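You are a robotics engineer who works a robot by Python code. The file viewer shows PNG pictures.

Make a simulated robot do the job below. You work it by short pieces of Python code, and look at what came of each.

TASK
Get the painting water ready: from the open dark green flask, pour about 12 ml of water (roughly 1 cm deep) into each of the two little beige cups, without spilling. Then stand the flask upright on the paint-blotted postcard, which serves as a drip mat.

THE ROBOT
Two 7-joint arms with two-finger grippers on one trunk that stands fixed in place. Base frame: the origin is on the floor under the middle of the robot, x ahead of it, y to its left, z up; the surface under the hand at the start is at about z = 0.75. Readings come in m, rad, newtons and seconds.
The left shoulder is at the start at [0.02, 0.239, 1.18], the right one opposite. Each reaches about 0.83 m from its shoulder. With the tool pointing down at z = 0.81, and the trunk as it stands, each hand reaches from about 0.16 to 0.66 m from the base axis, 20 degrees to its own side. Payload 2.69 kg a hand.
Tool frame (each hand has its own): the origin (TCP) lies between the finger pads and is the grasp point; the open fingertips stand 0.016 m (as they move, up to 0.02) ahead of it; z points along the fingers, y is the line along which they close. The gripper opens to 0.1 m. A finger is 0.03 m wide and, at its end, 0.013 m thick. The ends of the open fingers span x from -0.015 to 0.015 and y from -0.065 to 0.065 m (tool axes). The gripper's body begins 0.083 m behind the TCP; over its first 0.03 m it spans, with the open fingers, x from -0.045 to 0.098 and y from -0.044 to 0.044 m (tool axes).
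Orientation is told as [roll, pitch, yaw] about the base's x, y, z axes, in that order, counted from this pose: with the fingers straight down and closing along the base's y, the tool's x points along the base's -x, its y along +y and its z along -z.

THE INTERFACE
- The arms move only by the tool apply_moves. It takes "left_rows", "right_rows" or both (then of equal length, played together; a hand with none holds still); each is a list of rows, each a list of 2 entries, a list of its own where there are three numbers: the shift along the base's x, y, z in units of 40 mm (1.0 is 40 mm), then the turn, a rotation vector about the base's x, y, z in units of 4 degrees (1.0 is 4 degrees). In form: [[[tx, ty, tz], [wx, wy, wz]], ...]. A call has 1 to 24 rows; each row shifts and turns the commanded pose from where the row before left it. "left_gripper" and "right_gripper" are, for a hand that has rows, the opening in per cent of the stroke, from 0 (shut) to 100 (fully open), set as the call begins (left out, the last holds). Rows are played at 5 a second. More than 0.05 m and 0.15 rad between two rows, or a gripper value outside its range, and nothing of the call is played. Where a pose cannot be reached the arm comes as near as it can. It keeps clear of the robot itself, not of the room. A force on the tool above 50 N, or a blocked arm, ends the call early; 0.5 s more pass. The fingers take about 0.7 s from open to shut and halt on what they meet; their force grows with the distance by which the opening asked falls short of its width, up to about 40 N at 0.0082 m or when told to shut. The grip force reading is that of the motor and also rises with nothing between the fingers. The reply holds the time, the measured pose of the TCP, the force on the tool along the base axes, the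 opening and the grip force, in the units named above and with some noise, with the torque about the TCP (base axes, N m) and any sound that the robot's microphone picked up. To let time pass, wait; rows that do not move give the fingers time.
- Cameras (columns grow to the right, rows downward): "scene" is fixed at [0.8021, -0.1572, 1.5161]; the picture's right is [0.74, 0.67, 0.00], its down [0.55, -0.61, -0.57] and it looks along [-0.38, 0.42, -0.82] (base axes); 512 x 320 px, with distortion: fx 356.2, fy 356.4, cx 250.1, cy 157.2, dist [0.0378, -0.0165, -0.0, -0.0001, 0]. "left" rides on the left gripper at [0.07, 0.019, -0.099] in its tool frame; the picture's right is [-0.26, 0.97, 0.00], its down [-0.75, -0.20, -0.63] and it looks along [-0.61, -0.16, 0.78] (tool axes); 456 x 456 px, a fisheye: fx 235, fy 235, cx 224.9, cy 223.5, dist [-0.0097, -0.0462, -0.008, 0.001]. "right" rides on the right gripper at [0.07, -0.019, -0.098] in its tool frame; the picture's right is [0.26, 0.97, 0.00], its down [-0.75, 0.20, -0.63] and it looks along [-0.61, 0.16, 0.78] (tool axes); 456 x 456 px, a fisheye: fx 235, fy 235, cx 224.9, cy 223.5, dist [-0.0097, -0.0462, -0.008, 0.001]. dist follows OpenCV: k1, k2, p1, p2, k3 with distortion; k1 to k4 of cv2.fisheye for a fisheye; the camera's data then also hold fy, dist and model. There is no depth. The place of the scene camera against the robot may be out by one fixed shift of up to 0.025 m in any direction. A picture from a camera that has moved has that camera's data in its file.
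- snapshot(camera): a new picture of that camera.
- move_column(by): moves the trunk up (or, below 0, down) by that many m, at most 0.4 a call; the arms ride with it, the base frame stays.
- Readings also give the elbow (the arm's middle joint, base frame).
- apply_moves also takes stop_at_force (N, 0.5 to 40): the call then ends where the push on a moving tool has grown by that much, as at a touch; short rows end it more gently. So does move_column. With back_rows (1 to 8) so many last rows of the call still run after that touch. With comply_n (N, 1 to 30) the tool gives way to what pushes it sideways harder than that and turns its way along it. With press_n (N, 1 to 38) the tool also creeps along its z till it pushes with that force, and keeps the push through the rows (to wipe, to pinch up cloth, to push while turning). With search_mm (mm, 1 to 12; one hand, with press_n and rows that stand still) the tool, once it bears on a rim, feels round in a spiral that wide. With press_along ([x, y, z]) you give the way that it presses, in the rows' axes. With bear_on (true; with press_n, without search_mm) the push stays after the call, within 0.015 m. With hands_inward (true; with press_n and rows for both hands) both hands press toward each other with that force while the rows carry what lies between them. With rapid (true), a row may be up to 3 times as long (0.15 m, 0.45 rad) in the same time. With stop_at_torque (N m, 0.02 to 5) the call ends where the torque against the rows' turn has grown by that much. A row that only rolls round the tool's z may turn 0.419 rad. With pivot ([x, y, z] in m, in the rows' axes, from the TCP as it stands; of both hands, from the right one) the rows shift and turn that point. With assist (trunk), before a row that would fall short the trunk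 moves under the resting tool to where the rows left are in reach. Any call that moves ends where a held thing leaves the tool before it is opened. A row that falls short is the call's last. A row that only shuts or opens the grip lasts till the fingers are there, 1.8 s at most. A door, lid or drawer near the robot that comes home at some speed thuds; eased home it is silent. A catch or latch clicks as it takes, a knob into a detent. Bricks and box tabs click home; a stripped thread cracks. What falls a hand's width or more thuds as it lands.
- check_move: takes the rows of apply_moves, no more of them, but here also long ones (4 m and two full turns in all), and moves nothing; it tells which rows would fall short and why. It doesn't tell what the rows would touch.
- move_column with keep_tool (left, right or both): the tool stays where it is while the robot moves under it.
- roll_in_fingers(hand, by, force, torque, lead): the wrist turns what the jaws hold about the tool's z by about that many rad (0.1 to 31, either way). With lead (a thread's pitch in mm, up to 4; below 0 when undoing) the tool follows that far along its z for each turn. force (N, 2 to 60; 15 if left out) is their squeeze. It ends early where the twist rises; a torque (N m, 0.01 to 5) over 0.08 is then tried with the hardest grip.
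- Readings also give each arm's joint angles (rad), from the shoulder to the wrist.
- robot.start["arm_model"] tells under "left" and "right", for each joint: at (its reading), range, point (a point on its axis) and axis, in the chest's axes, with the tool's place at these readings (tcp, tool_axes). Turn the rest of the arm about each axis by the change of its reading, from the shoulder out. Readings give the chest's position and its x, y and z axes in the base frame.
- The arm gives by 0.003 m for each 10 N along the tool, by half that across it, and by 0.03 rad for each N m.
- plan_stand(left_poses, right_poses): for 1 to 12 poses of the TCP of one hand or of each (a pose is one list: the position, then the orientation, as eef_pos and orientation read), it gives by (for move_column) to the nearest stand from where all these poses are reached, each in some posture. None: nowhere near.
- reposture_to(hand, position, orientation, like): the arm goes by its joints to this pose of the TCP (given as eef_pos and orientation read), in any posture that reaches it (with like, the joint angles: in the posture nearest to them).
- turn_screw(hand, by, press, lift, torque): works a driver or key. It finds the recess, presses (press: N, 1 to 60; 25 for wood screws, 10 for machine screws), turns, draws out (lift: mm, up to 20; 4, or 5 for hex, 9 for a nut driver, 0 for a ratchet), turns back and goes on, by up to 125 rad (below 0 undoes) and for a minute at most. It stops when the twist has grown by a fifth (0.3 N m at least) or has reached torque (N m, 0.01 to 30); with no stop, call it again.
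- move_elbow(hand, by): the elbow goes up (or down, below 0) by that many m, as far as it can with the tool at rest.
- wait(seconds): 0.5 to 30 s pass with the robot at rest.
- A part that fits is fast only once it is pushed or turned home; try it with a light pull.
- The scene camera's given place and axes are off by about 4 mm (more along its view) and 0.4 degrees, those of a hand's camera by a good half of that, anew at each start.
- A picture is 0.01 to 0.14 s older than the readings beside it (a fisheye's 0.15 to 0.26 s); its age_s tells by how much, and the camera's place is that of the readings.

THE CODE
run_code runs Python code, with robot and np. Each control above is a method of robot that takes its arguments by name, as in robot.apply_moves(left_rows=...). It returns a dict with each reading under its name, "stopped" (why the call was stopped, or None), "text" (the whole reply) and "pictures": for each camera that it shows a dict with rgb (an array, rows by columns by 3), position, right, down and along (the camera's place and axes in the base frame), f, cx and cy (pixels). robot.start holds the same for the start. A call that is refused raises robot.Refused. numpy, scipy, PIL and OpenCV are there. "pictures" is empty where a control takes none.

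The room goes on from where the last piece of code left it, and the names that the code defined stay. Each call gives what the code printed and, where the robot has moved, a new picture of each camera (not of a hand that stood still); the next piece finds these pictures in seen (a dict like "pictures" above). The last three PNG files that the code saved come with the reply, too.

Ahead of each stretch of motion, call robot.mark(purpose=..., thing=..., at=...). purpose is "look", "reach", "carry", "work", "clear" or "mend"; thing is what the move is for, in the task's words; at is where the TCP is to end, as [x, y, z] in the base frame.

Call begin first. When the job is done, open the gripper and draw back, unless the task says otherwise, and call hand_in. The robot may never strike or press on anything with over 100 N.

Request:
begin()

```text
The code runs in /workdir/runs/start0.
clock: 0.0
left_eef_pos: [0.4066, 0.2837, 1.0245]
left_orientation: [-0.001, 0.003, -0.002]
left_wrist_force: [-0.1, 0.6, 0.5]
left_wrist_torque: [-0.02, -0.01, 0.0]
left_gripper_width: 0.0998
left_gripper_force: 0.1
left_joint angles: [2.697, 0.04, -0.12, 2.053, 0.031, -0.627, -0.15]
left_elbow: [0.1834, 0.2581, 1.4601]
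right_eef_pos: [0.4897, -0.0377, 1.1124]
right_orientation: [-0.002, 0.001, -0.002]
right_wrist_force: [0.2, -0.8, 0.6]
right_wrist_torque: [0.01, 0.03, 0.0]
right_gripper_width: 0.0996
right_gripper_force: 0.1
right_joint angles: [2.571, -0.222, 0.374, 1.412, -0.037, -1.11, 0.447]
right_elbow: [0.2121, -0.159, 1.4289]
trunk travel left (down, up): [-0.407, 0.283]
chest position: [0.0208, 0.0007, 1.1794]
chest axes: [[0.9999, 0.0, -0.0173], [0.0, 1.0, 0.0], [0.0173, 0.0, 0.9999]]
at 0 s; pictures: scene, right, left
```

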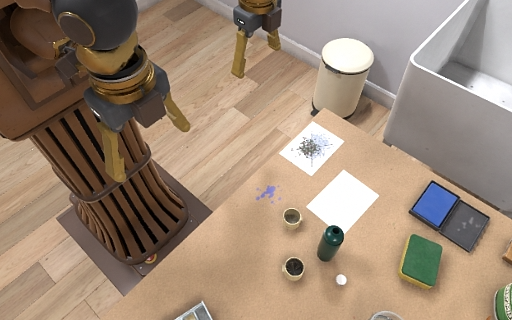

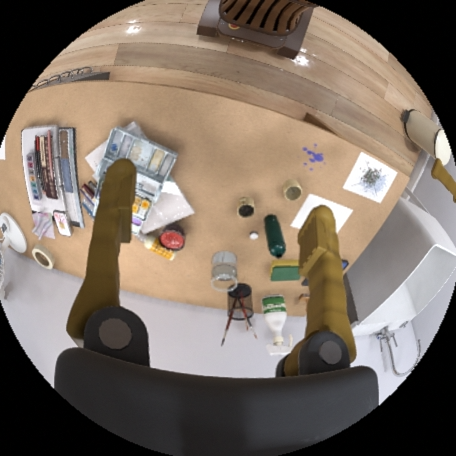

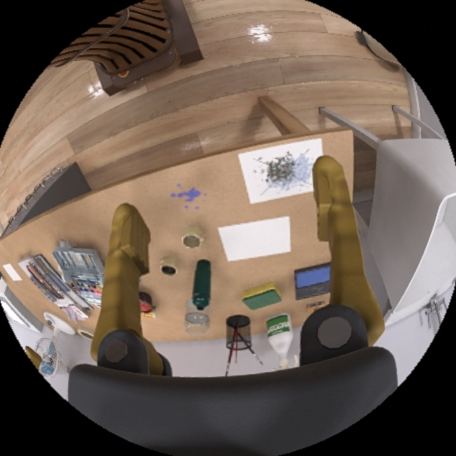

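```python
import cv2, json
from PIL import Image
S=robot.start
print(S.keys())
for k,v in S['pictures'].items():
    print(k,{a:(b if a!='rgb' else b.shape) for a,b in v.items()})
print(S['arm_model'])
def crop(p,box,sc,name):
    im=Image.fromarray(p['rgb'] if isinstance(p,dict) else p).crop(box)
    im=im.resize((im.width*sc,im.height*sc),Image.BICUBIC); im.save(name); return im
crop(S['pictures']['scene'],(260,190,380,300),8,'a.png')
crop(S['pictures']['right'],(215,160,335,280),8,'b.png')
crop(S['pictures']['left'],(130,210,250,330),8,'c.png')
```

```text
dict_keys(['stopped', 'text', 'clock', 'left_eef_pos', 'left_orientation', 'left_wrist_force', 'left_wrist_torque', 'left_gripper_width', 'left_gripper_force', 'left_joint angles', 'left_elbow', 'right_eef_pos', 'right_orientation', 'right_wrist_force', 'right_wrist_torque', 'right_gripper_width', 'right_gripper_force', 'right_joint angles', 'right_elbow', 'trunk travel left (down, up)', 'chest position', 'chest axes', 'pictures', 'arm_model'])
scene {'position': array([ 0.8021, -0.1572,  1.5161]), 'right': array([0.7413, 0.6712, 0.    ]), 'down': array([ 0.5519, -0.6095, -0.5691]), 'along': array([-0.382 ,  0.4218, -0.8223]), 'f': 356.2, 'cx': 250.1, 'cy': 157.2, 'fy': 356.4, 'dist': array([ 0.0378, -0.0165, -0.    , -0.0001,  0.    ]), 'model': 'radial', 'age_s': 0.119, 'rgb': (320, 512, 3)}
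right {'position': array([ 0.4204, -0.0574,  1.2116]), 'right': array([-0.2601,  0.9656, -0.0017]), 'down': array([0.7504, 0.2032, 0.6291]), 'along': array([ 0.6078,  0.1623, -0.7774]), 'f': 235.0, 'cx': 224.9, 'cy': 223.5, 'fy': 235.0, 'dist': array([-0.0097, -0.0462, -0.008 ,  0.001 ]), 'model': 'fisheye', 'age_s': 0.221, 'rgb': (456, 456, 3)}
left {'position': array([0.3364, 0.3029, 1.1245]), 'right': array([ 2.579e-01,  9.662e-01, -2.000e-04]), 'down': array([ 0.7513, -0.2003,  0.6288]), 'along': array([ 0.6076, -0.1623, -0.7776]), 'f': 235.0, 'cx': 224.9, 'cy': 223.5, 'fy': 235.0, 'dist': array([-0.0097, -0.0462, -0.008 ,  0.001 ]), 'model': 'fisheye', 'age_s': 0.176, 'rgb': (456, 456, 3)}
{'left': {'at': [2.69584, 0.04084, -0.12008, 2.05303, 0.03054, -0.62588, -0.15045], 'range': [[-1.15192, 2.96706], [-0.40143, 2.56563], [-2.56563, 2.56563], [0.03491, 2.51327], [-2.86234, 2.86234], [-2.00713, 2.00713], [-3.00197, 3.00197]], 'point': [[-0.0004, 0.1697, 0.0004], [-0.0004, 0.2388, 0.0004], [0.0397, 0.2427, 0.0883], [0.1601, 0.2555, 0.2811], [0.241, 0.2665, 0.2239], [0.3636, 0.2841, 0.0639], [0.3654, 0.284, 0.0089]], 'axis': [[0.0, -1.0, 0.0], [-0.9096, 0.0, 0.4154], [-0.4151, -0.0408, -0.9089], [-0.1257, 0.992, 0.0129], [-0.6058, -0.0871, 0.7908], [0.1497, -0.9887, 0.0058], [-0.0333, 0.0008, 0.9994]], 'slides': [False, False, False, False, False, False, False], 'tcp': [0.3704, 0.2839, -0.141], 'tool_axes': [[-0.9994, 0.0001, -0.0333], [0.0001, 1.0, -0.0008], [0.0333, -0.0008, -0.9994]]}, 'right': {'at': [2.57104, -0.22131, 0.37333, 1.41127, -0.03752, -1.10951, 0.44698], 'range': [[-1.15192, 2.96706], [-0.40143, 2.56563], [-2.56563, 2.56563], [0.03491, 2.51327], [-2.86234, 2.86234], [-2.00713, 2.00713], [-3.00197, 3.00197]], 'point': [[-0.0004, -0.1698, 0.0004], [-0.0004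, -0.2389, 0.0004], [0.0492, -0.2176, 0.0807], [0.1871, -0.1576, 0.2515], [0.2768, -0.1161, 0.2385], [0.4432, -0.0379, 0.1539], [0.445, -0.038, 0.0989]], 'axis': [[0.0, -1.0, 0.0], [0.8508, 0.0, -0.5255], [0.5127, 0.2195, 0.83], [-0.4177, 0.9084, 0.0178], [0.8221, 0.3862, -0.4184], [0.4319, -0.9018, 0.0162], [0.0336, -0.0019, -0.9994]], 'slides': [False, False, False, False, False, False, False], 'tcp': [0.4501, -0.0383, -0.051], 'tool_axes': [[-0.9994, 0.0001, -0.0336], [0.0002, 1.0, -0.0019], [0.0336, -0.0019, -0.9994]]}}
at 0 s; pictures: a.png, b.png, c.png
```

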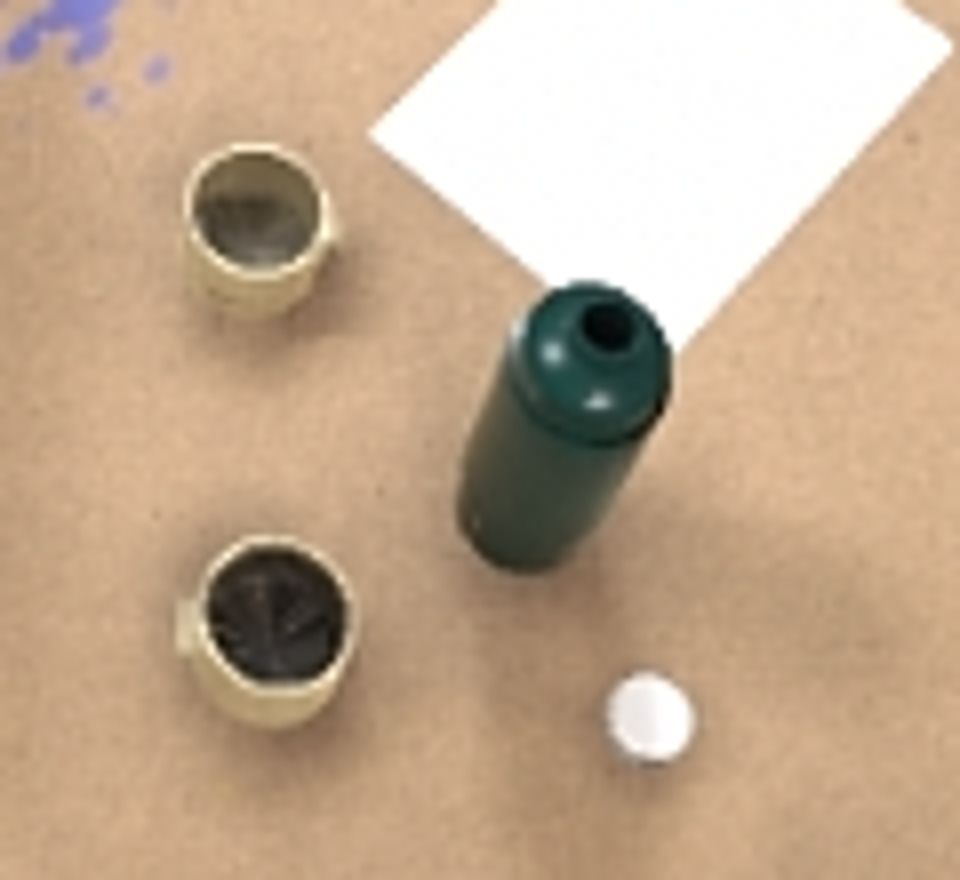

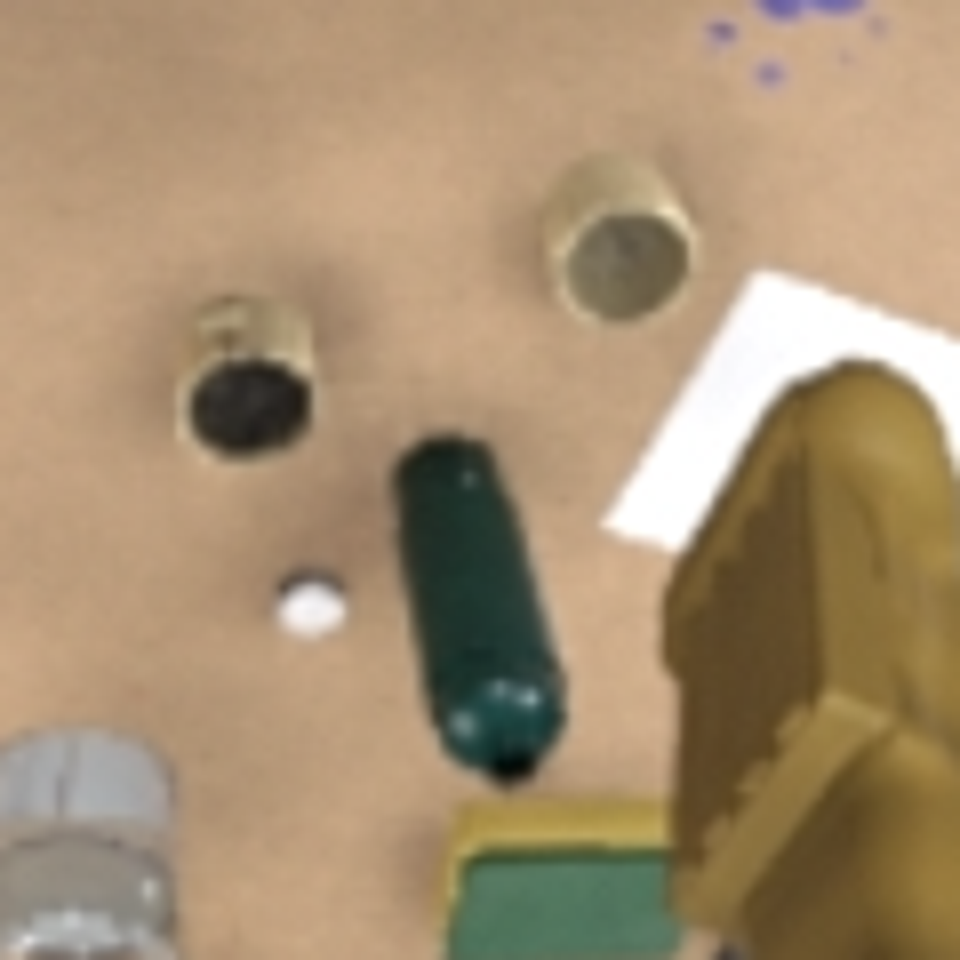

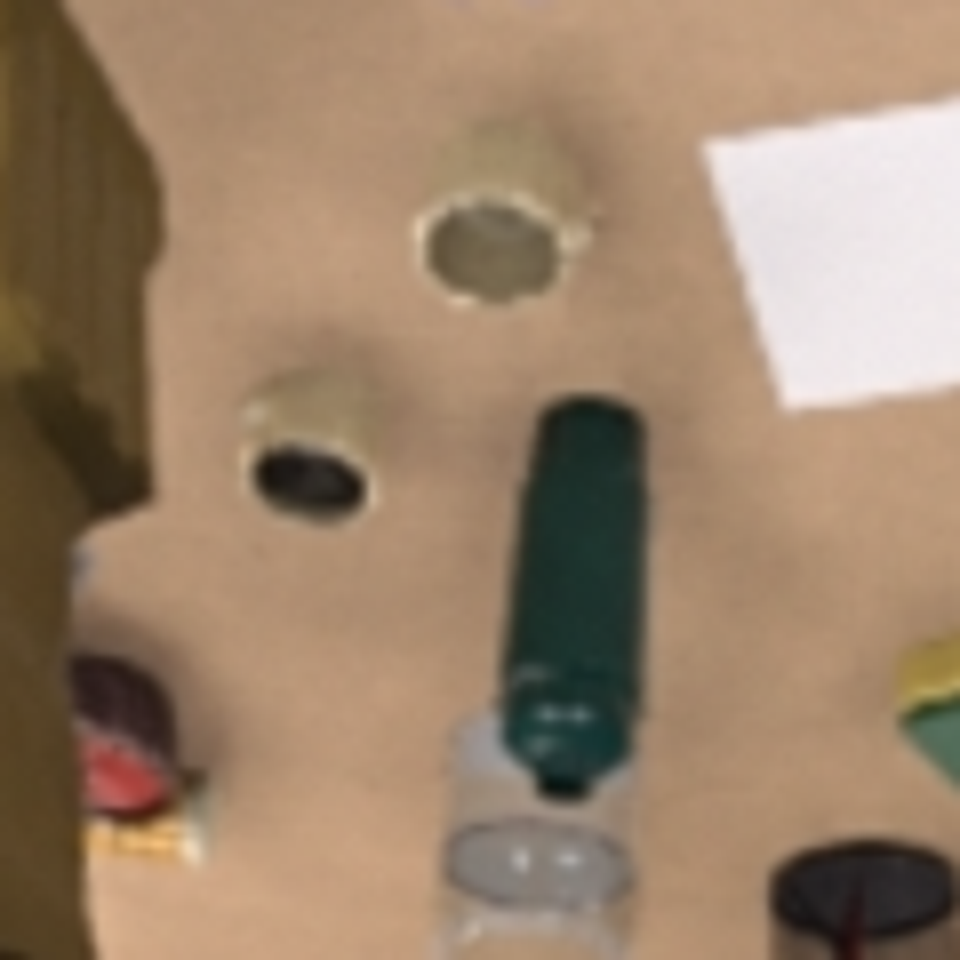

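```python
from scipy.optimize import least_squares
from scipy.spatial.transform import Rotation as Rot
def Kof(p): return np.array([[p['f'],0,p['cx']],[0,p['fy'],p['cy']],[0,0,1.]])
def Rof(p): return np.stack([p['right'],p['down'],p['along']],1)
def ray(p,uv):
    uv=np.array(uv,float).reshape(1,1,2)
    if p['model']=='fisheye': n=cv2.fisheye.undistortPoints(uv,Kof(p),np.array(p['dist'],float))[0,0]
    else: n=cv2.undistortPoints(uv,Kof(p),np.array(p['dist'],float))[0,0]
    d=Rof(p)@np.array([n[0],n[1],1]); return d/np.linalg.norm(d)
def proj(p,X):
    X=np.atleast_2d(np.array(X,float)); c=(X-p['position'])@Rof(p)
    if p['model']=='fisheye':
        r=np.hypot(c[:,0],c[:,1]); th=np.arctan2(r,c[:,2]); k=p['dist']
        td=th*(1+k[0]*th**2+k[1]*th**4+k[2]*th**6+k[3]*th**8)
        s=td/np.maximum(r,1e-9)
        return np.stack([p['f']*c[:,0]*s+p['cx'],p['fy']*c[:,1]*s+p['cy']],1)
    return cv2.projectPoints(c,np.zeros(3),np.zeros(3),Kof(p),np.array(p['dist'],float))[0][:,0]
def onz(p,uv,z):
    d=ray(p,uv); return p['position']+d*(z-p['position'][2])/d[2]
def tri(obs):
    A=np.zeros((3,3));b=np.zeros(3)
    for p,uv in obs:
        d=ray(p,uv);M=np.eye(3)-np.outer(d,d);A+=M;b+=M@p['position']
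    X=np.linalg.solve(A,b)
    return X,[np.round(proj(p,X)[0]-uv,1) for p,uv in obs]
def avg(cam,n=8):
    ps=[]
    for i in range(n):
        r=robot.snapshot(camera=cam); ps.append(r['pictures'][cam])
    p=dict(ps[-1]); p['rgb']=np.mean([q['rgb'].astype(float) for q in ps],0).round().astype(np.uint8)
    for k in ['position','right','down','along']: p[k]=np.mean([q[k] for q in ps],0)
    return p,r
P0={}
for c in ['scene','right','left']:
    P0[c],r=avg(c,6)
print(r['text'])
def uc(box,sc,xy): return (box[0]+(xy[0]+.5)/sc-.5, box[1]+(xy[1]+.5)/sc-.5)
bs,br,bl=(260,190),(215,160),(130,210)
pts={'cupA':((256,209),(627,266),(493,251)),'cupB':((277,614),(250,408),(309,481)),'mouth':((607,326),(511,765),(564,789)),'corner1':((368,132),(759,268),(703,143)),'corner2':(None,(600,524),(785,411)),'dot':((156,69),(769,73),None)}
for k,(s,r_,l) in pts.items():
    o=[(P0[c],uc(b,8,x)) for c,b,x in zip(['scene','right','left'],[bs,br,bl],[s,r_,l]) if x]
    print(k,tri(o))
    if s and l: print('   hands',tri(o[1:]))
crop(P0['scene'],(0,0,512,320),3,'a.png')
crop(P0['right'],(0,0,456,456),3,'b.png')
crop(P0['left'],(0,0,456,456),3,'c.png')
```

```text
taken
cupA (array([0.63465021, 0.15715696, 0.78095318]), [array([-2.8,  1.4]), array([0.9, 0.5]), array([2.2, 1. ])])
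   hands (array([0.63273955, 0.15378418, 0.78084659]), [array([-0.1, -0.6]), array([0.3, 0.6])])
cupB (array([0.7087451 , 0.07113536, 0.78099616]), [array([-3.3,  1.5]), array([1.1, 0.4]), array([2., 1.])])
   hands (array([0.70662298, 0.06770161, 0.78090764]), [array([-0.1, -0.7]), array([0.3, 0.6])])
mouth (array([0.73718748, 0.14710414, 0.87695827]), [array([-3.1,  1.9]), array([1. , 0.7]), array([2. , 0.8])])
   hands (array([0.73507952, 0.14373825, 0.87653603]), [array([-0.1, -0.3]), array([0.2, 0.3])])
corner1 (array([0.63733119, 0.2114362 , 0.75208136]), [array([-2.7,  1.4]), array([0.7, 0.5]), array([2.3, 1. ])])
   hands (array([0.63500864, 0.20789652, 0.75243297]), [array([-0.1, -0.6]), array([0.4, 0.6])])
corner2 (array([0.74077805, 0.20204331, 0.75120672]), [array([-0. , -0.2]), array([0.1, 0.2])])
dot (array([0.57899345, 0.19060322, 0.746374  ]), [array([-0.9,  1.5]), array([1.6, 0.7])])
at 0 s; pictures: a.png, b.png, c.png
```

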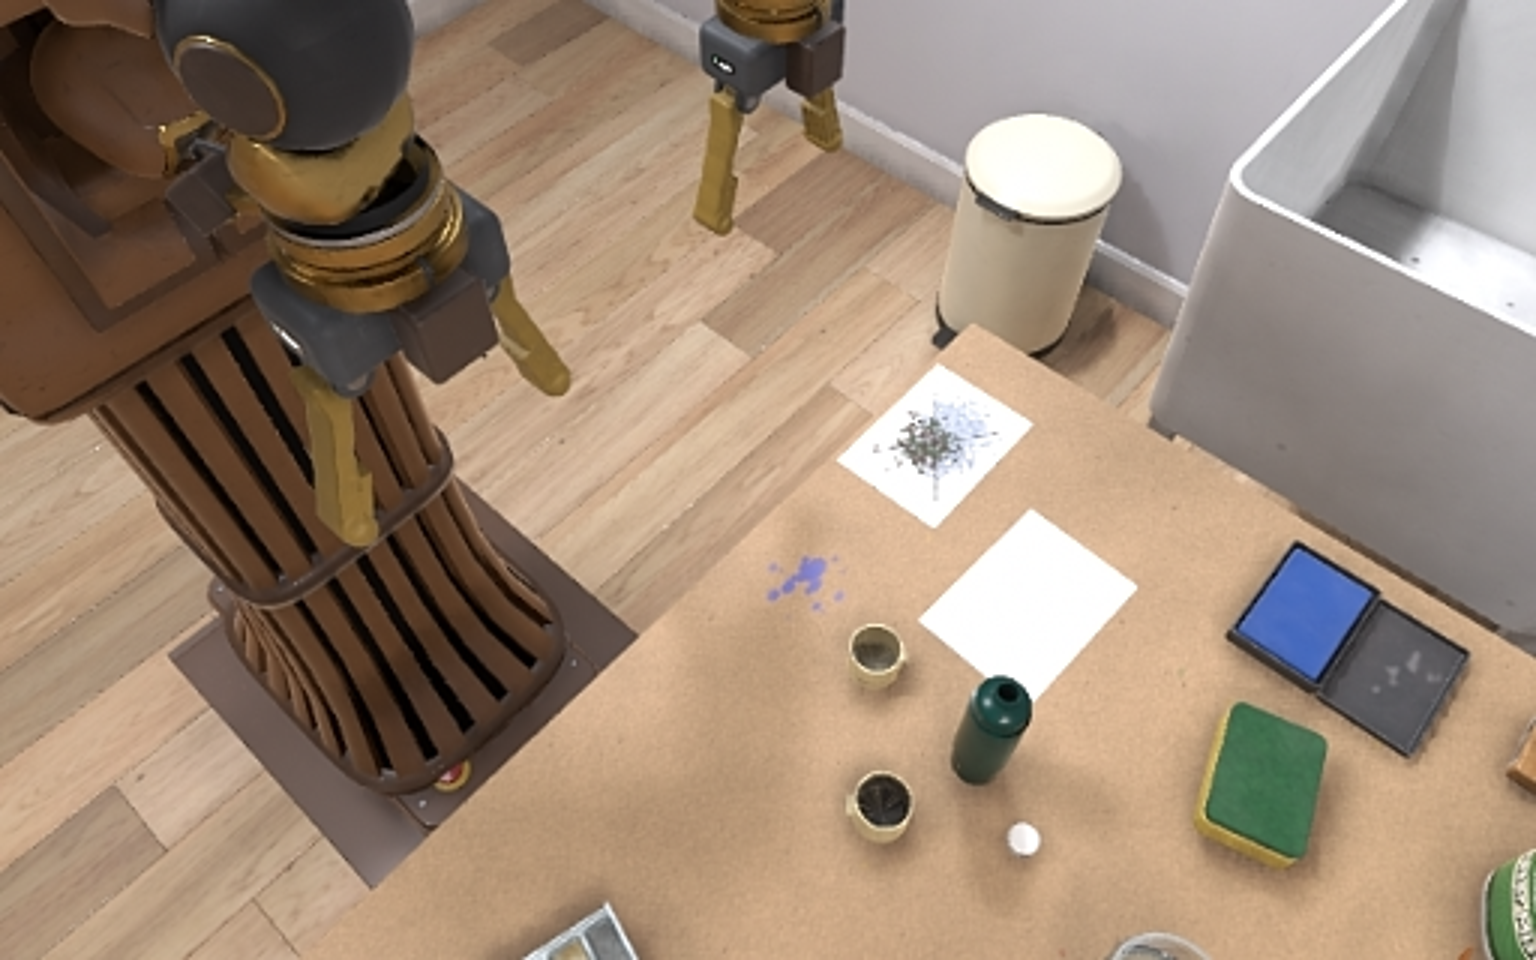

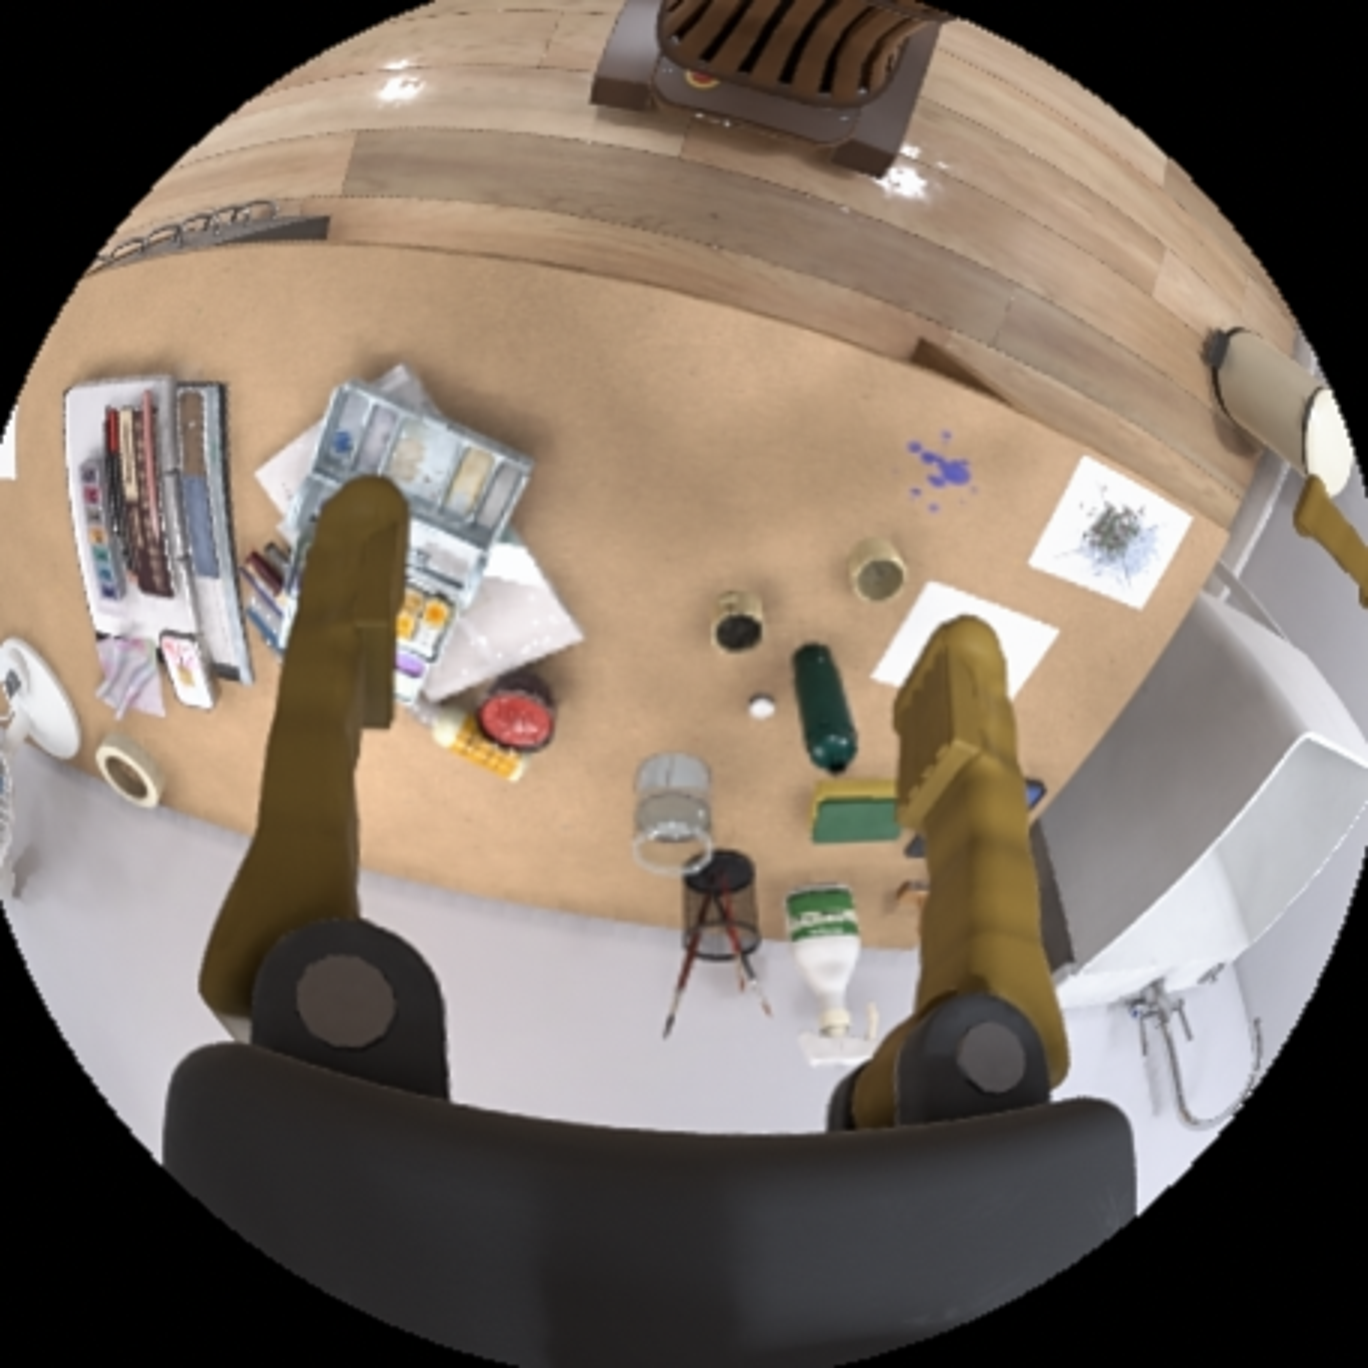

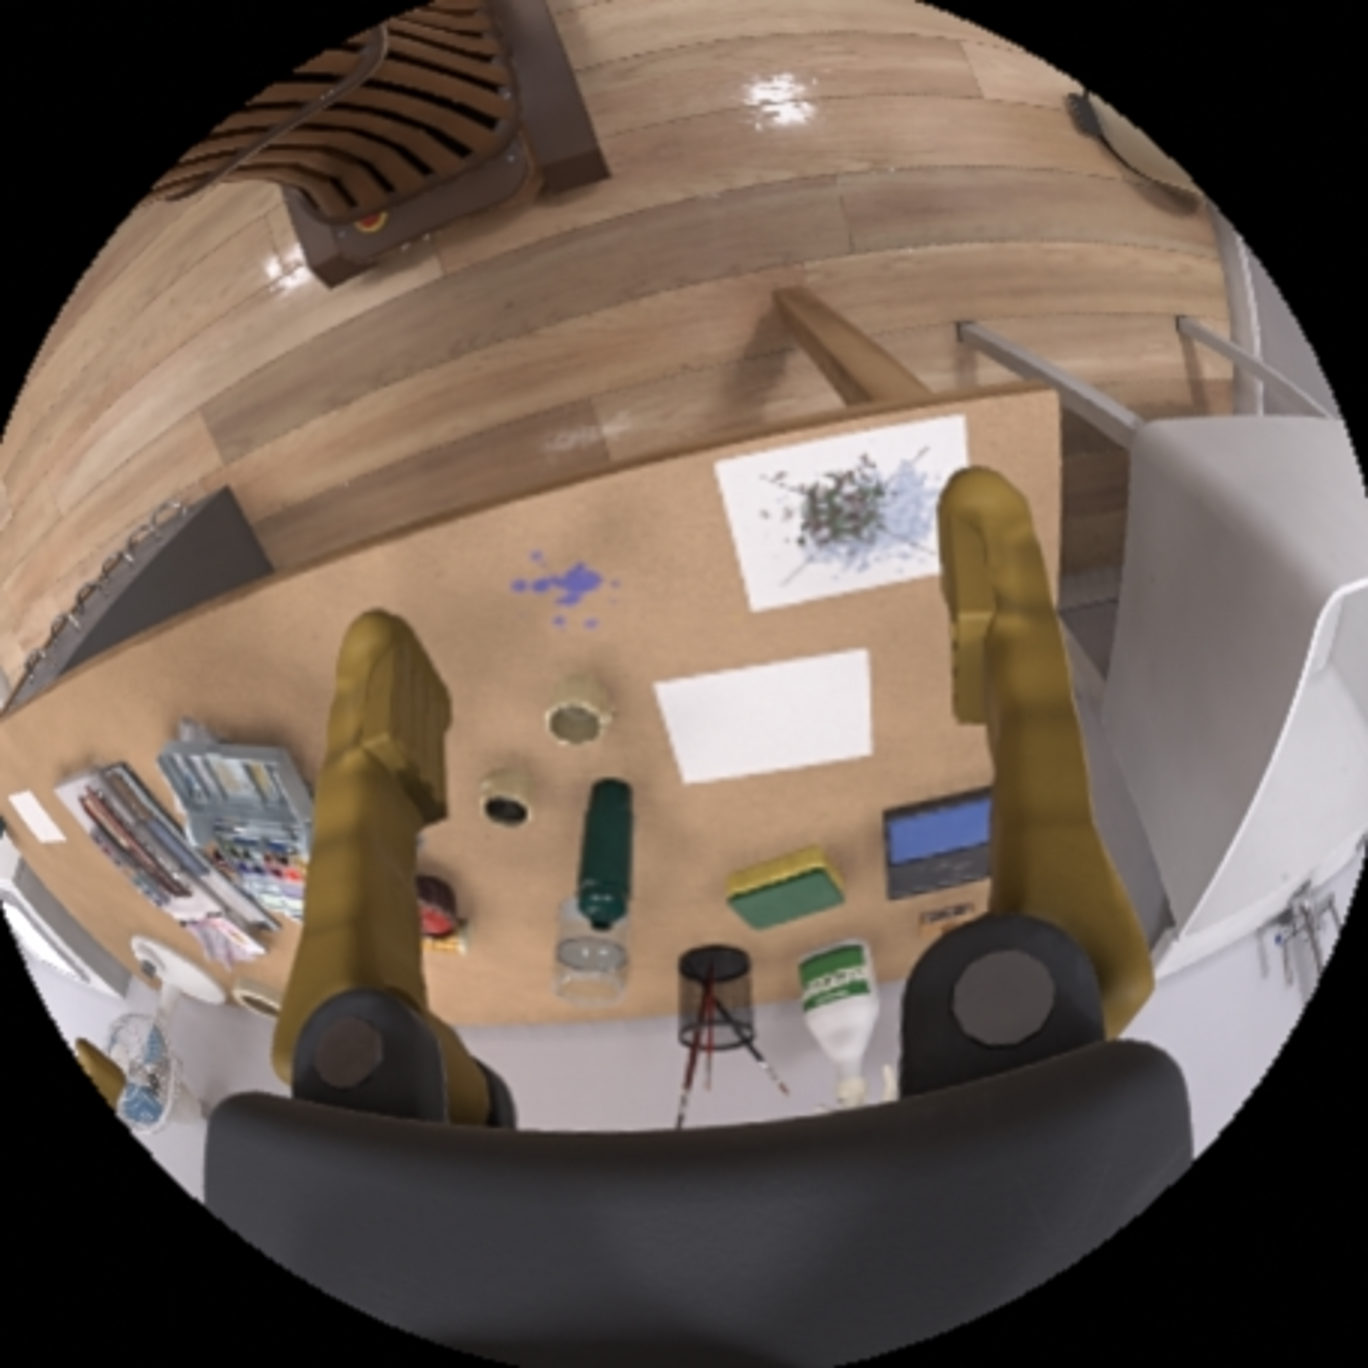

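```python
print(r.keys())
print({k:S[k] for k in ['left_wrist_force','left_wrist_torque','left_eef_pos','left_orientation']})
for t in [1,1,3,3]:
    w=robot.wait(seconds=t)
    print(w['clock'],w['left_wrist_force'],w['left_wrist_torque'],w['right_wrist_force'])
print(w['text'])
```

```text
dict_keys(['stopped', 'text', 'taken', 'pictures'])
{'left_wrist_force': [-0.1, 0.6, 0.5], 'left_wrist_torque': [-0.02, -0.01, 0.0], 'left_eef_pos': [0.4066, 0.2837, 1.0245], 'left_orientation': [-0.001, 0.003, -0.002]}
1.0 [0.3, -0.7, 0.8] [-0.04, -0.01, 0.05] [-0.6, 0.1, 0.3]
2.0 [-0.1, 0.6, -0.5] [0.02, 0.01, -0.03] [-0.1, 1.0, 0.2]
5.0 [0.6, 1.0, -0.1] [0.02, 0.01, 0.0] [0.8, 0.7, 0.2]
8.0 [0.2, 0.0, 0.2] [-0.03, 0.01, -0.01] [0.3, 0.3, 0.6]
clock: 8.0
left_eef_pos: [0.4062, 0.2833, 1.024]
left_orientation: [-0.001, 0.003, -0.002]
left_wrist_force: [0.2, 0.0, 0.2]
left_mean force: [0.01, -0.01, -0.11]
left_wrist_torque: [-0.03, 0.01, -0.01]
left_gripper_width: 0.0998
left_gripper_force: 0.1
left_joint angles: [2.695, 0.04, -0.119, 2.053, 0.031, -0.627, -0.15]
left_elbow: [0.1848, 0.2552, 1.4543]
right_eef_pos: [0.4875, -0.0402, 1.1121]
right_orientation: [-0.004, 0.001, -0.002]
right_wrist_force: [0.3, 0.3, 0.6]
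right_mean force: [0.1, 0.05, -0.08]
right_wrist_torque: [-0.02, -0.01, 0.0]
right_gripper_width: 0.0996
right_gripper_force: 0.0
right_joint angles: [2.573, -0.222, 0.372, 1.414, -0.037, -1.108, 0.447]
right_elbow: [0.2132, -0.1569, 1.4302]
trunk travel left (down, up): [-0.407, 0.283]
chest position: [0.0206, 0.0007, 1.1794]
chest axes: [[0.9999, 0.0, -0.0173], [0.0, 1.0, 0.0], [0.0173, 0.0, 0.9999]]
at 8 s; pictures: scene
```

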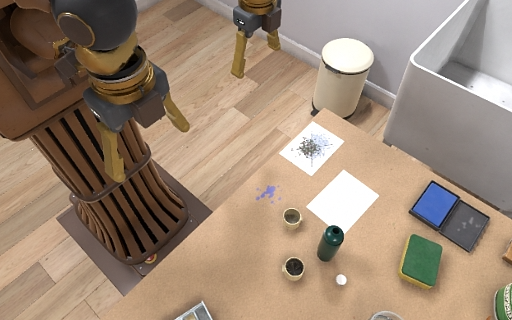

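```python
for t in [1,1,1,1,5,5,5]:
    w=robot.wait(seconds=t)
    print(t,w['left_mean force'],w['right_mean force'],w['left_eef_pos'],w['right_eef_pos'],w['left_orientation'])
```

```text
1 [0.06, 0.12, 0.11] [0.01, 0.11, -0.25] [0.4062, 0.2833, 1.024] [0.4875, -0.0402, 1.112] [-0.001, 0.003, -0.002]
1 [-0.05, -0.04, -0.15] [0.08, 0.35, -0.1] [0.4062, 0.2833, 1.024] [0.4875, -0.0402, 1.1121] [-0.001, 0.003, -0.002]
1 [0.1, -0.17, 0.03] [0.27, 0.0, 0.2] [0.4062, 0.2833, 1.024] [0.4875, -0.0402, 1.1121] [-0.001, 0.003, -0.002]
1 [0.08, -0.09, 0.18] [0.05, -0.1, 0.07] [0.4062, 0.2833, 1.024] [0.4875, -0.0402, 1.1121] [-0.001, 0.003, -0.002]
5 [0.01, 0.05, -0.14] [0.02, -0.04, -0.16] [0.4062, 0.2833, 1.024] [0.4875, -0.0402, 1.112] [-0.001, 0.003, -0.002]
5 [0.03, -0.01, -0.03] [0.04, -0.02, 0.02] [0.4062, 0.2833, 1.024] [0.4875, -0.0402, 1.1121] [-0.001, 0.003, -0.002]
5 [0.09, -0.03, 0.0] [-0.05, 0.0, -0.1] [0.4062, 0.2833, 1.024] [0.4875, -0.0402, 1.1121] [-0.001, 0.003, -0.002]
at 27 s; pictures: scene
```

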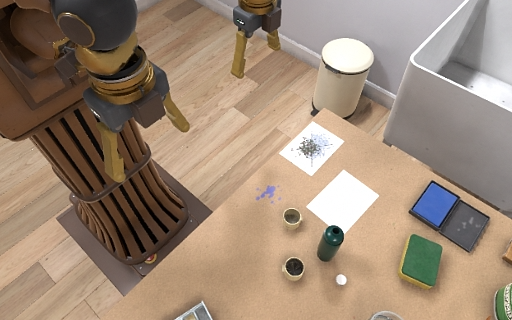

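```python
P1={}
for c in ['scene','right','left']:
    P1[c],r=avg(c,10)
    print(c,P1[c]['position'],P1[c]['along'])
# card corners (3x picture coords), refined by edge fits
from scipy.ndimage import map_coordinates
c3=lambda x,y:((x+.5)/3-.5,(y+.5)/3-.5)
cards={'scene':[[c3(836,460),c3(940,364),c3(1033,424),c3(934,528)],[c3(918,620),c3(1030,508),c3(1138,586),c3(1025,708)]],
 'right':[[c3(1084,455),c3(1192,517),c3(1141,609),c3(1028,564)],[c3(929,580),c3(1060,631),c3(1003,715),c3(870,676)]],
 'left':[[c3(714,463),c3(965,415),c3(973,568),c3(752,611)],[c3(653,683),c3(867,648),c3(873,753),c3(684,784)]]}
def edgepts(p,a,b,ch=2):
    A=onz(p,a,.751);B=onz(p,b,.751);out=[]
    im=p['rgb'][:,:,ch].astype(float)
    for t in np.linspace(.1,.9,15):
        q=proj(p,[A+(B-A)*t,A+(B-A)*(t+.01)]);d=q[1]-q[0];d/=np.linalg.norm(d);n=np.array([-d[1],d[0]])
        s=np.linspace(-3,3,61);L=q[0]+s[:,None]*n
        v=map_coordinates(im,[L[:,1],L[:,0]],order=1)
        lo,hi=v[:8].mean(),v[-8:].mean()
        if not(95<lo<175 and hi>205): continue
        m=(lo+hi)/2;i=np.argmax(v>m)
        out.append(q[0]+n*(s[i-1]+(m-v[i-1])/(v[i]-v[i-1])*.1))
    return np.array(out)
E={}
for c in cards:
    for k in range(2):
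        for j in range(4):
            E[c,k,j]=edgepts(P1[c],cards[c][k][j],cards[c][k][(j+1)%4])
print({k:len(v) for k,v in E.items()})
def adj(p,x):
    q=dict(p);R=Rot.from_rotvec(x[3:6]).as_matrix()
    q['position']=p['position']+x[:3]
    for k in ['right','down','along']: q[k]=R@p[k]
    return q
def cardc(c,w,h):
    a=c[2];R=np.array([[np.cos(a),-np.sin(a)],[np.sin(a),np.cos(a)]])
    return c[:2]+np.array([[-w,-h],[-w,h],[w,h],[w,-h]])/2@R.T
def res(x):
    out=[]
    cams={c:adj(P1[c],x[6*i:6*i+6]) for i,c in enumerate(['scene','right','left'])}
    for (c,k,j),pts in E.items():
        C=cardc(x[18+3*k:21+3*k],x[24],x[25]);a,b=C[j],C[(j+1)%4];d=(b-a)/np.linalg.norm(b-a)
        for uv in pts:
            X=onz(cams[c],uv,x[26])[:2]-a; out.append((X[0]*d[1]-X[1]*d[0])/.001)
    sg=np.r_[[.012]*3,[.005]*3,[.0017]*3,[.003]*3,[.0017]*3,[.003]*3]
    return np.r_[out,x[:18]/sg,(x[26]-.751)/.003]
x0=np.r_[np.zeros(18),.53,.35,0,.69,.28,0,.105,.148,.751]
f=least_squares(res,x0);print(np.round(f.x,4),np.std(f.fun))
BA=f.x.copy()
C1={c:adj(P1[c],BA[6*i:6*i+6]) for i,c in enumerate(['scene','right','left'])}
crop(P1['scene'],(275,200,355,290),12,'a.png')
crop(P1['right'],(225,172,315,262),12,'b.png')
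crop(P1['left'],(145,220,240,315),12,'c.png')
```

```text
scene [ 0.8021 -0.1572  1.5161] [-0.382   0.4218 -0.8223]
right [ 0.419  -0.058   1.2094] [ 0.6066  0.1602 -0.7787]
left [0.3361 0.3026 1.124 ] [ 0.6066 -0.1626 -0.7783]
{('scene', 0, 0): 15, ('scene', 0, 1): 15, ('scene', 0, 2): 15, ('scene', 0, 3): 15, ('scene', 1, 0): 15, ('scene', 1, 1): 15, ('scene', 1, 2): 15, ('scene', 1, 3): 10, ('right', 0, 0): 15, ('right', 0, 1): 15, ('right', 0, 2): 15, ('right', 0, 3): 15, ('right', 1, 0): 15, ('right', 1, 1): 12, ('right', 1, 2): 2, ('right', 1, 3): 15, ('left', 0, 0): 15, ('left', 0, 1): 4, ('left', 0, 2): 13, ('left', 0, 3): 15, ('left', 1, 0): 15, ('left', 1, 1): 15, ('left', 1, 2): 15, ('left', 1, 3): 15}
[-5.200e-03 -1.210e-02 -1.000e-04  7.000e-04  2.000e-04 -2.500e-03
 -4.000e-04  3.000e-04 -0.000e+00 -1.200e-03 -5.000e-04  1.900e-03
  5.000e-04 -1.000e-04  1.000e-04  9.000e-04 -6.000e-04 -2.000e-04
  5.410e-01  3.597e-01 -7.000e-04  6.919e-01  2.793e-01 -5.310e-02
  1.066e-01  1.499e-01  7.508e-01] 0.24675700046585136
at 27 s; pictures: a.png, b.png, c.png
```

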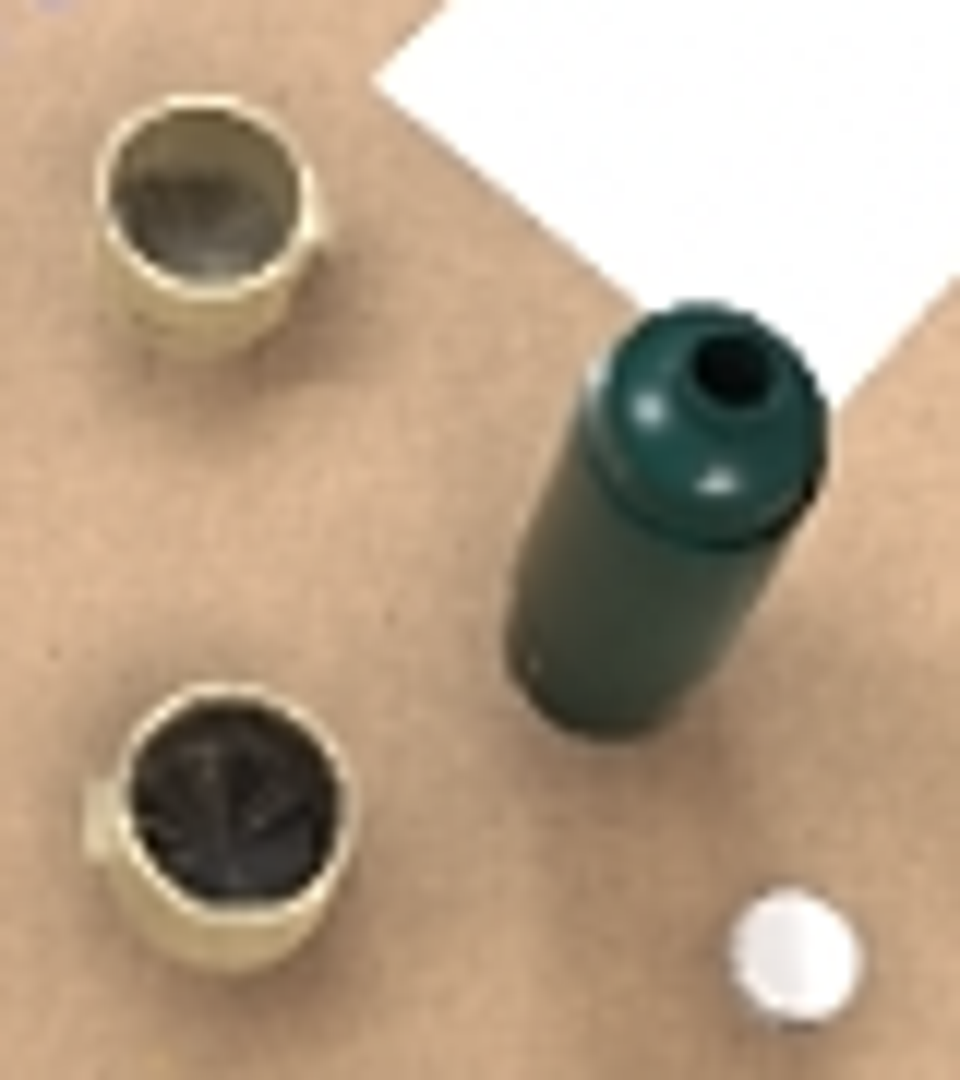

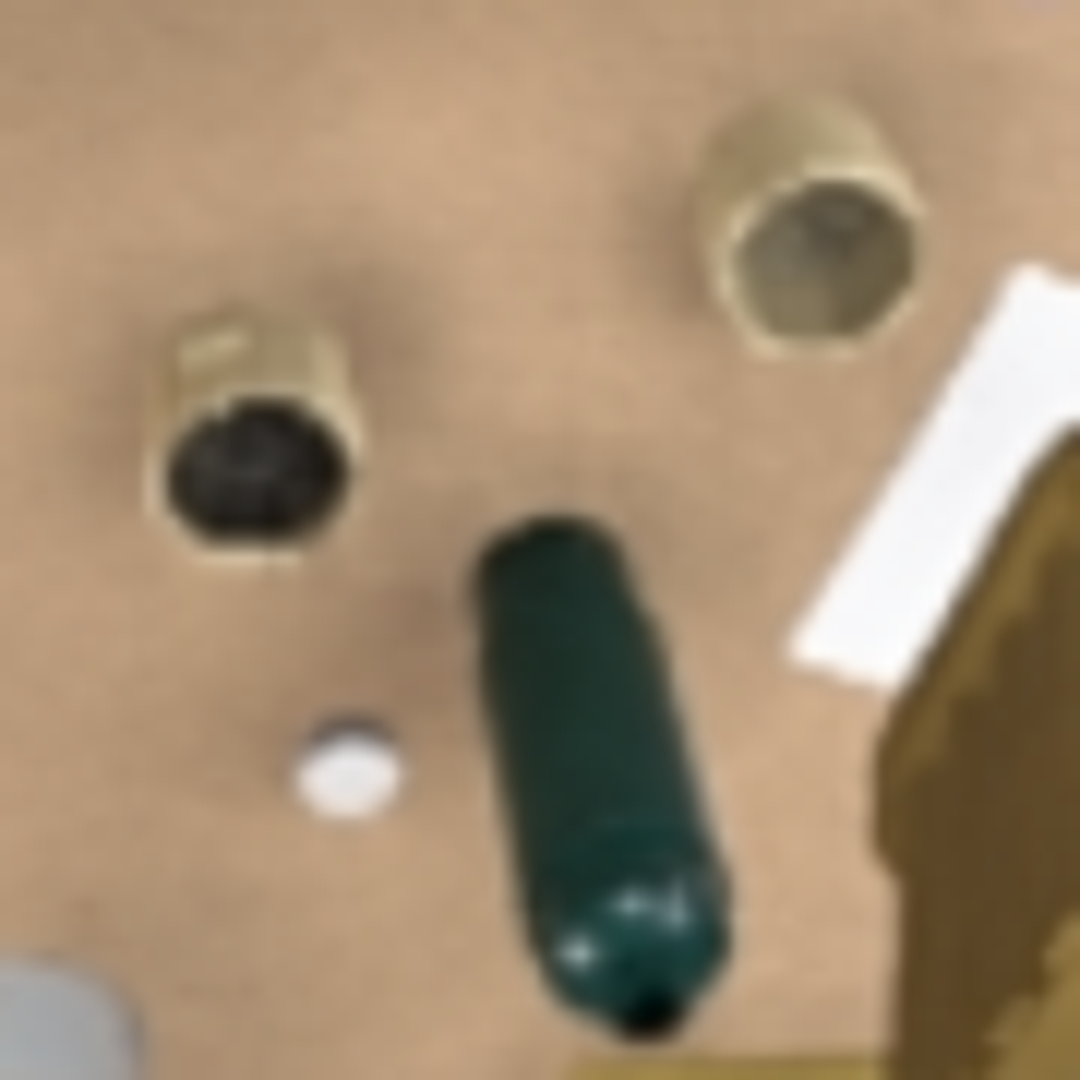

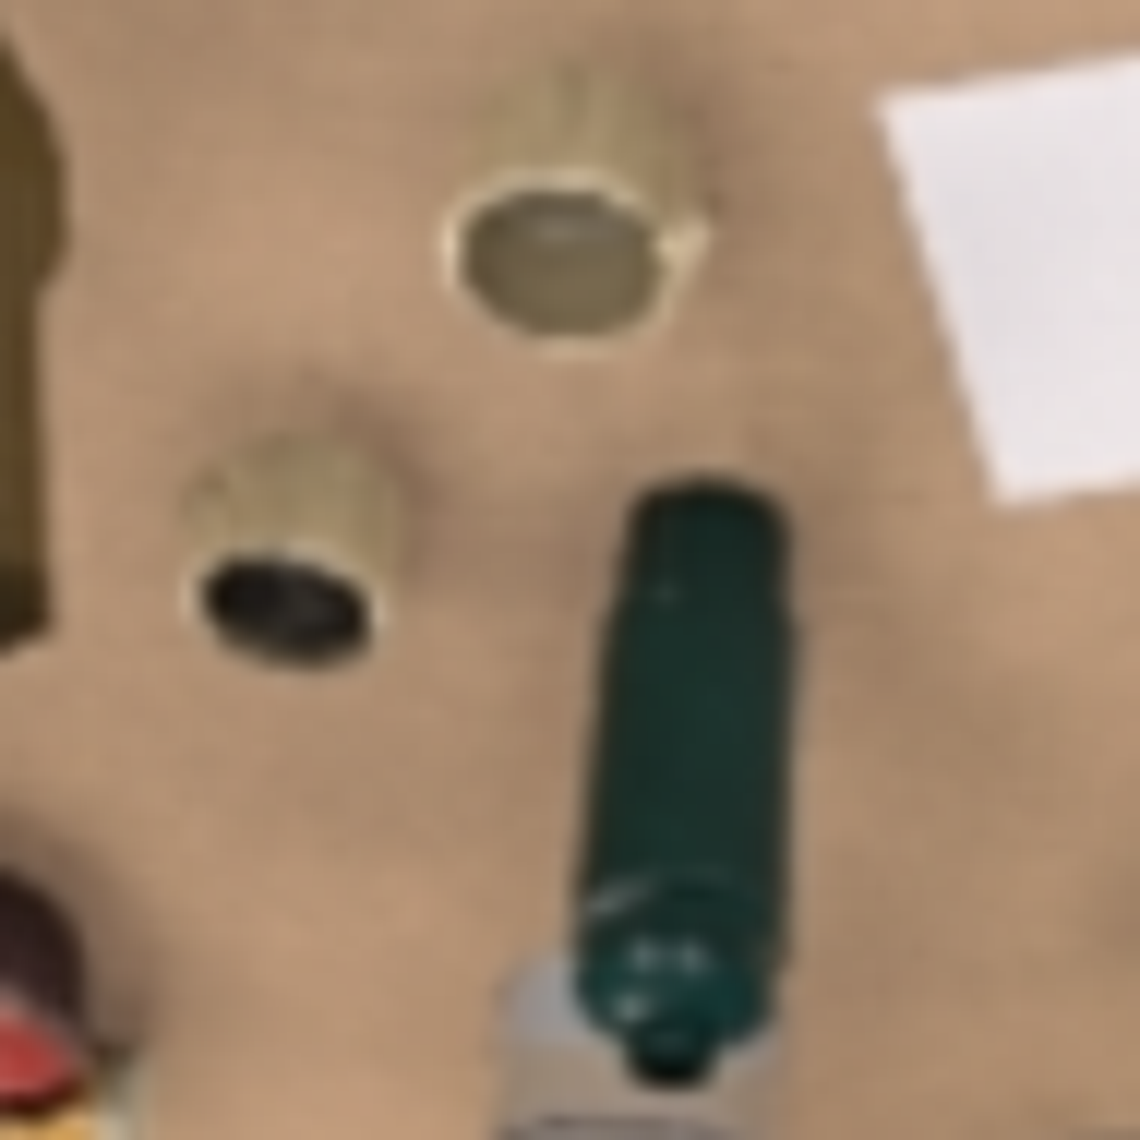

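```python
def circ(c,r,n=72,ax=(0,0,1)):
    ax=np.array(ax,float);u=np.cross(ax,[0.3,1,0.1]);u/=np.linalg.norm(u);v=np.cross(ax,u)
    t=np.linspace(0,2*np.pi,n,endpoint=False);return np.array(c)+r*(np.outer(np.cos(t),u)+np.outer(np.sin(t),v))
def overlay(p,box,sc,curves,name,gain=1.0,gamma=1.0):
    a=(np.clip((p['rgb']/255.*gain),0,1)**gamma*255).astype(np.uint8)
    im=np.array(Image.fromarray(a).crop(box).resize(((box[2]-box[0])*sc,(box[3]-box[1])*sc),Image.BICUBIC))
    cols=[(255,0,0),(0,255,255),(255,0,255),(255,255,0),(0,255,0),(0,0,255)]
    for i,C in enumerate(curves):
        q=(proj(p,C)-box[:2]+.5)*sc-.5
        for x,y in q: cv2.circle(im,(int(round(x)),int(round(y))),1,cols[i%6],-1)
    if name: Image.fromarray(im).save(name)
    return im
def rimpts(p,c,r,w=2.5,n=40):
    g=p['rgb'].astype(float).mean(2);q=proj(p,circ(c,r,n));m=q.mean(0);out=[]
    for i in range(n):
        d=q[(i+1)%n]-q[i-1];d/=np.linalg.norm(d);nn=np.array([-d[1],d[0]])
        if nn@(q[i]-m)<0: nn=-nn
        s=np.linspace(-w,w,51);L=q[i]+s[:,None]*nn;v=map_coordinates(g,[L[:,1],L[:,0]],order=3)
        k=np.argmax(np.gradient(v));out.append(L[k])
    return np.array(out)
cups={}
for nm,c0 in {'A':[.633,.154,.781],'B':[.707,.068,.781]}.items():
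    x=np.r_[c0,.018]
    for it in range(3):
        ob={c:rimpts(C1[c],x[:3],x[3]) for c in C1}
        def rs(x): return np.array([np.linalg.norm(onz(C1[c],uv,x[2])[:2]-x[:2])-x[3] for c in ob for uv in ob[c]])*1000
        f=least_squares(rs,x,loss='soft_l1');x=f.x
    cups[nm]=x;print(nm,x.round(4),f.fun.std())
b={'scene':(275,200,355,290),'right':(225,172,315,262),'left':(145,220,240,315)}
M,e=tri([(C1['scene'],uc(b['scene'],12,(733,368))),(C1['right'],uc(b['right'],12,(647,1014))),(C1['left'],uc(b['left'],12,(670,1068)))]);print(M,e)
cv=[circ(cups['A'][:3],cups['A'][3]),circ(cups['B'][:3],cups['B'][3]),circ(M,.007),circ([M[0],M[1],.751],.0175),circ([M[0],M[1],M[2]-.022],.019),circ([*cups['A'][:2],.751],.017),circ([*cups['B'][:2],.751],.017)]
for c,n in zip(b,'abc'): overlay(C1[c],b[c],12,cv,n+'.png')
```

```text
A [0.6323 0.1533 0.7806 0.0175] 0.548170783794723
B [0.7066 0.0671 0.781  0.0174] 0.8933931960665026
[0.73486606 0.1436135  0.87564922] [array([-0.1,  0.2]), array([0.2, 0.2]), array([-0.1, -0.1])]
at 27 s; pictures: a.png, b.png, c.png
```

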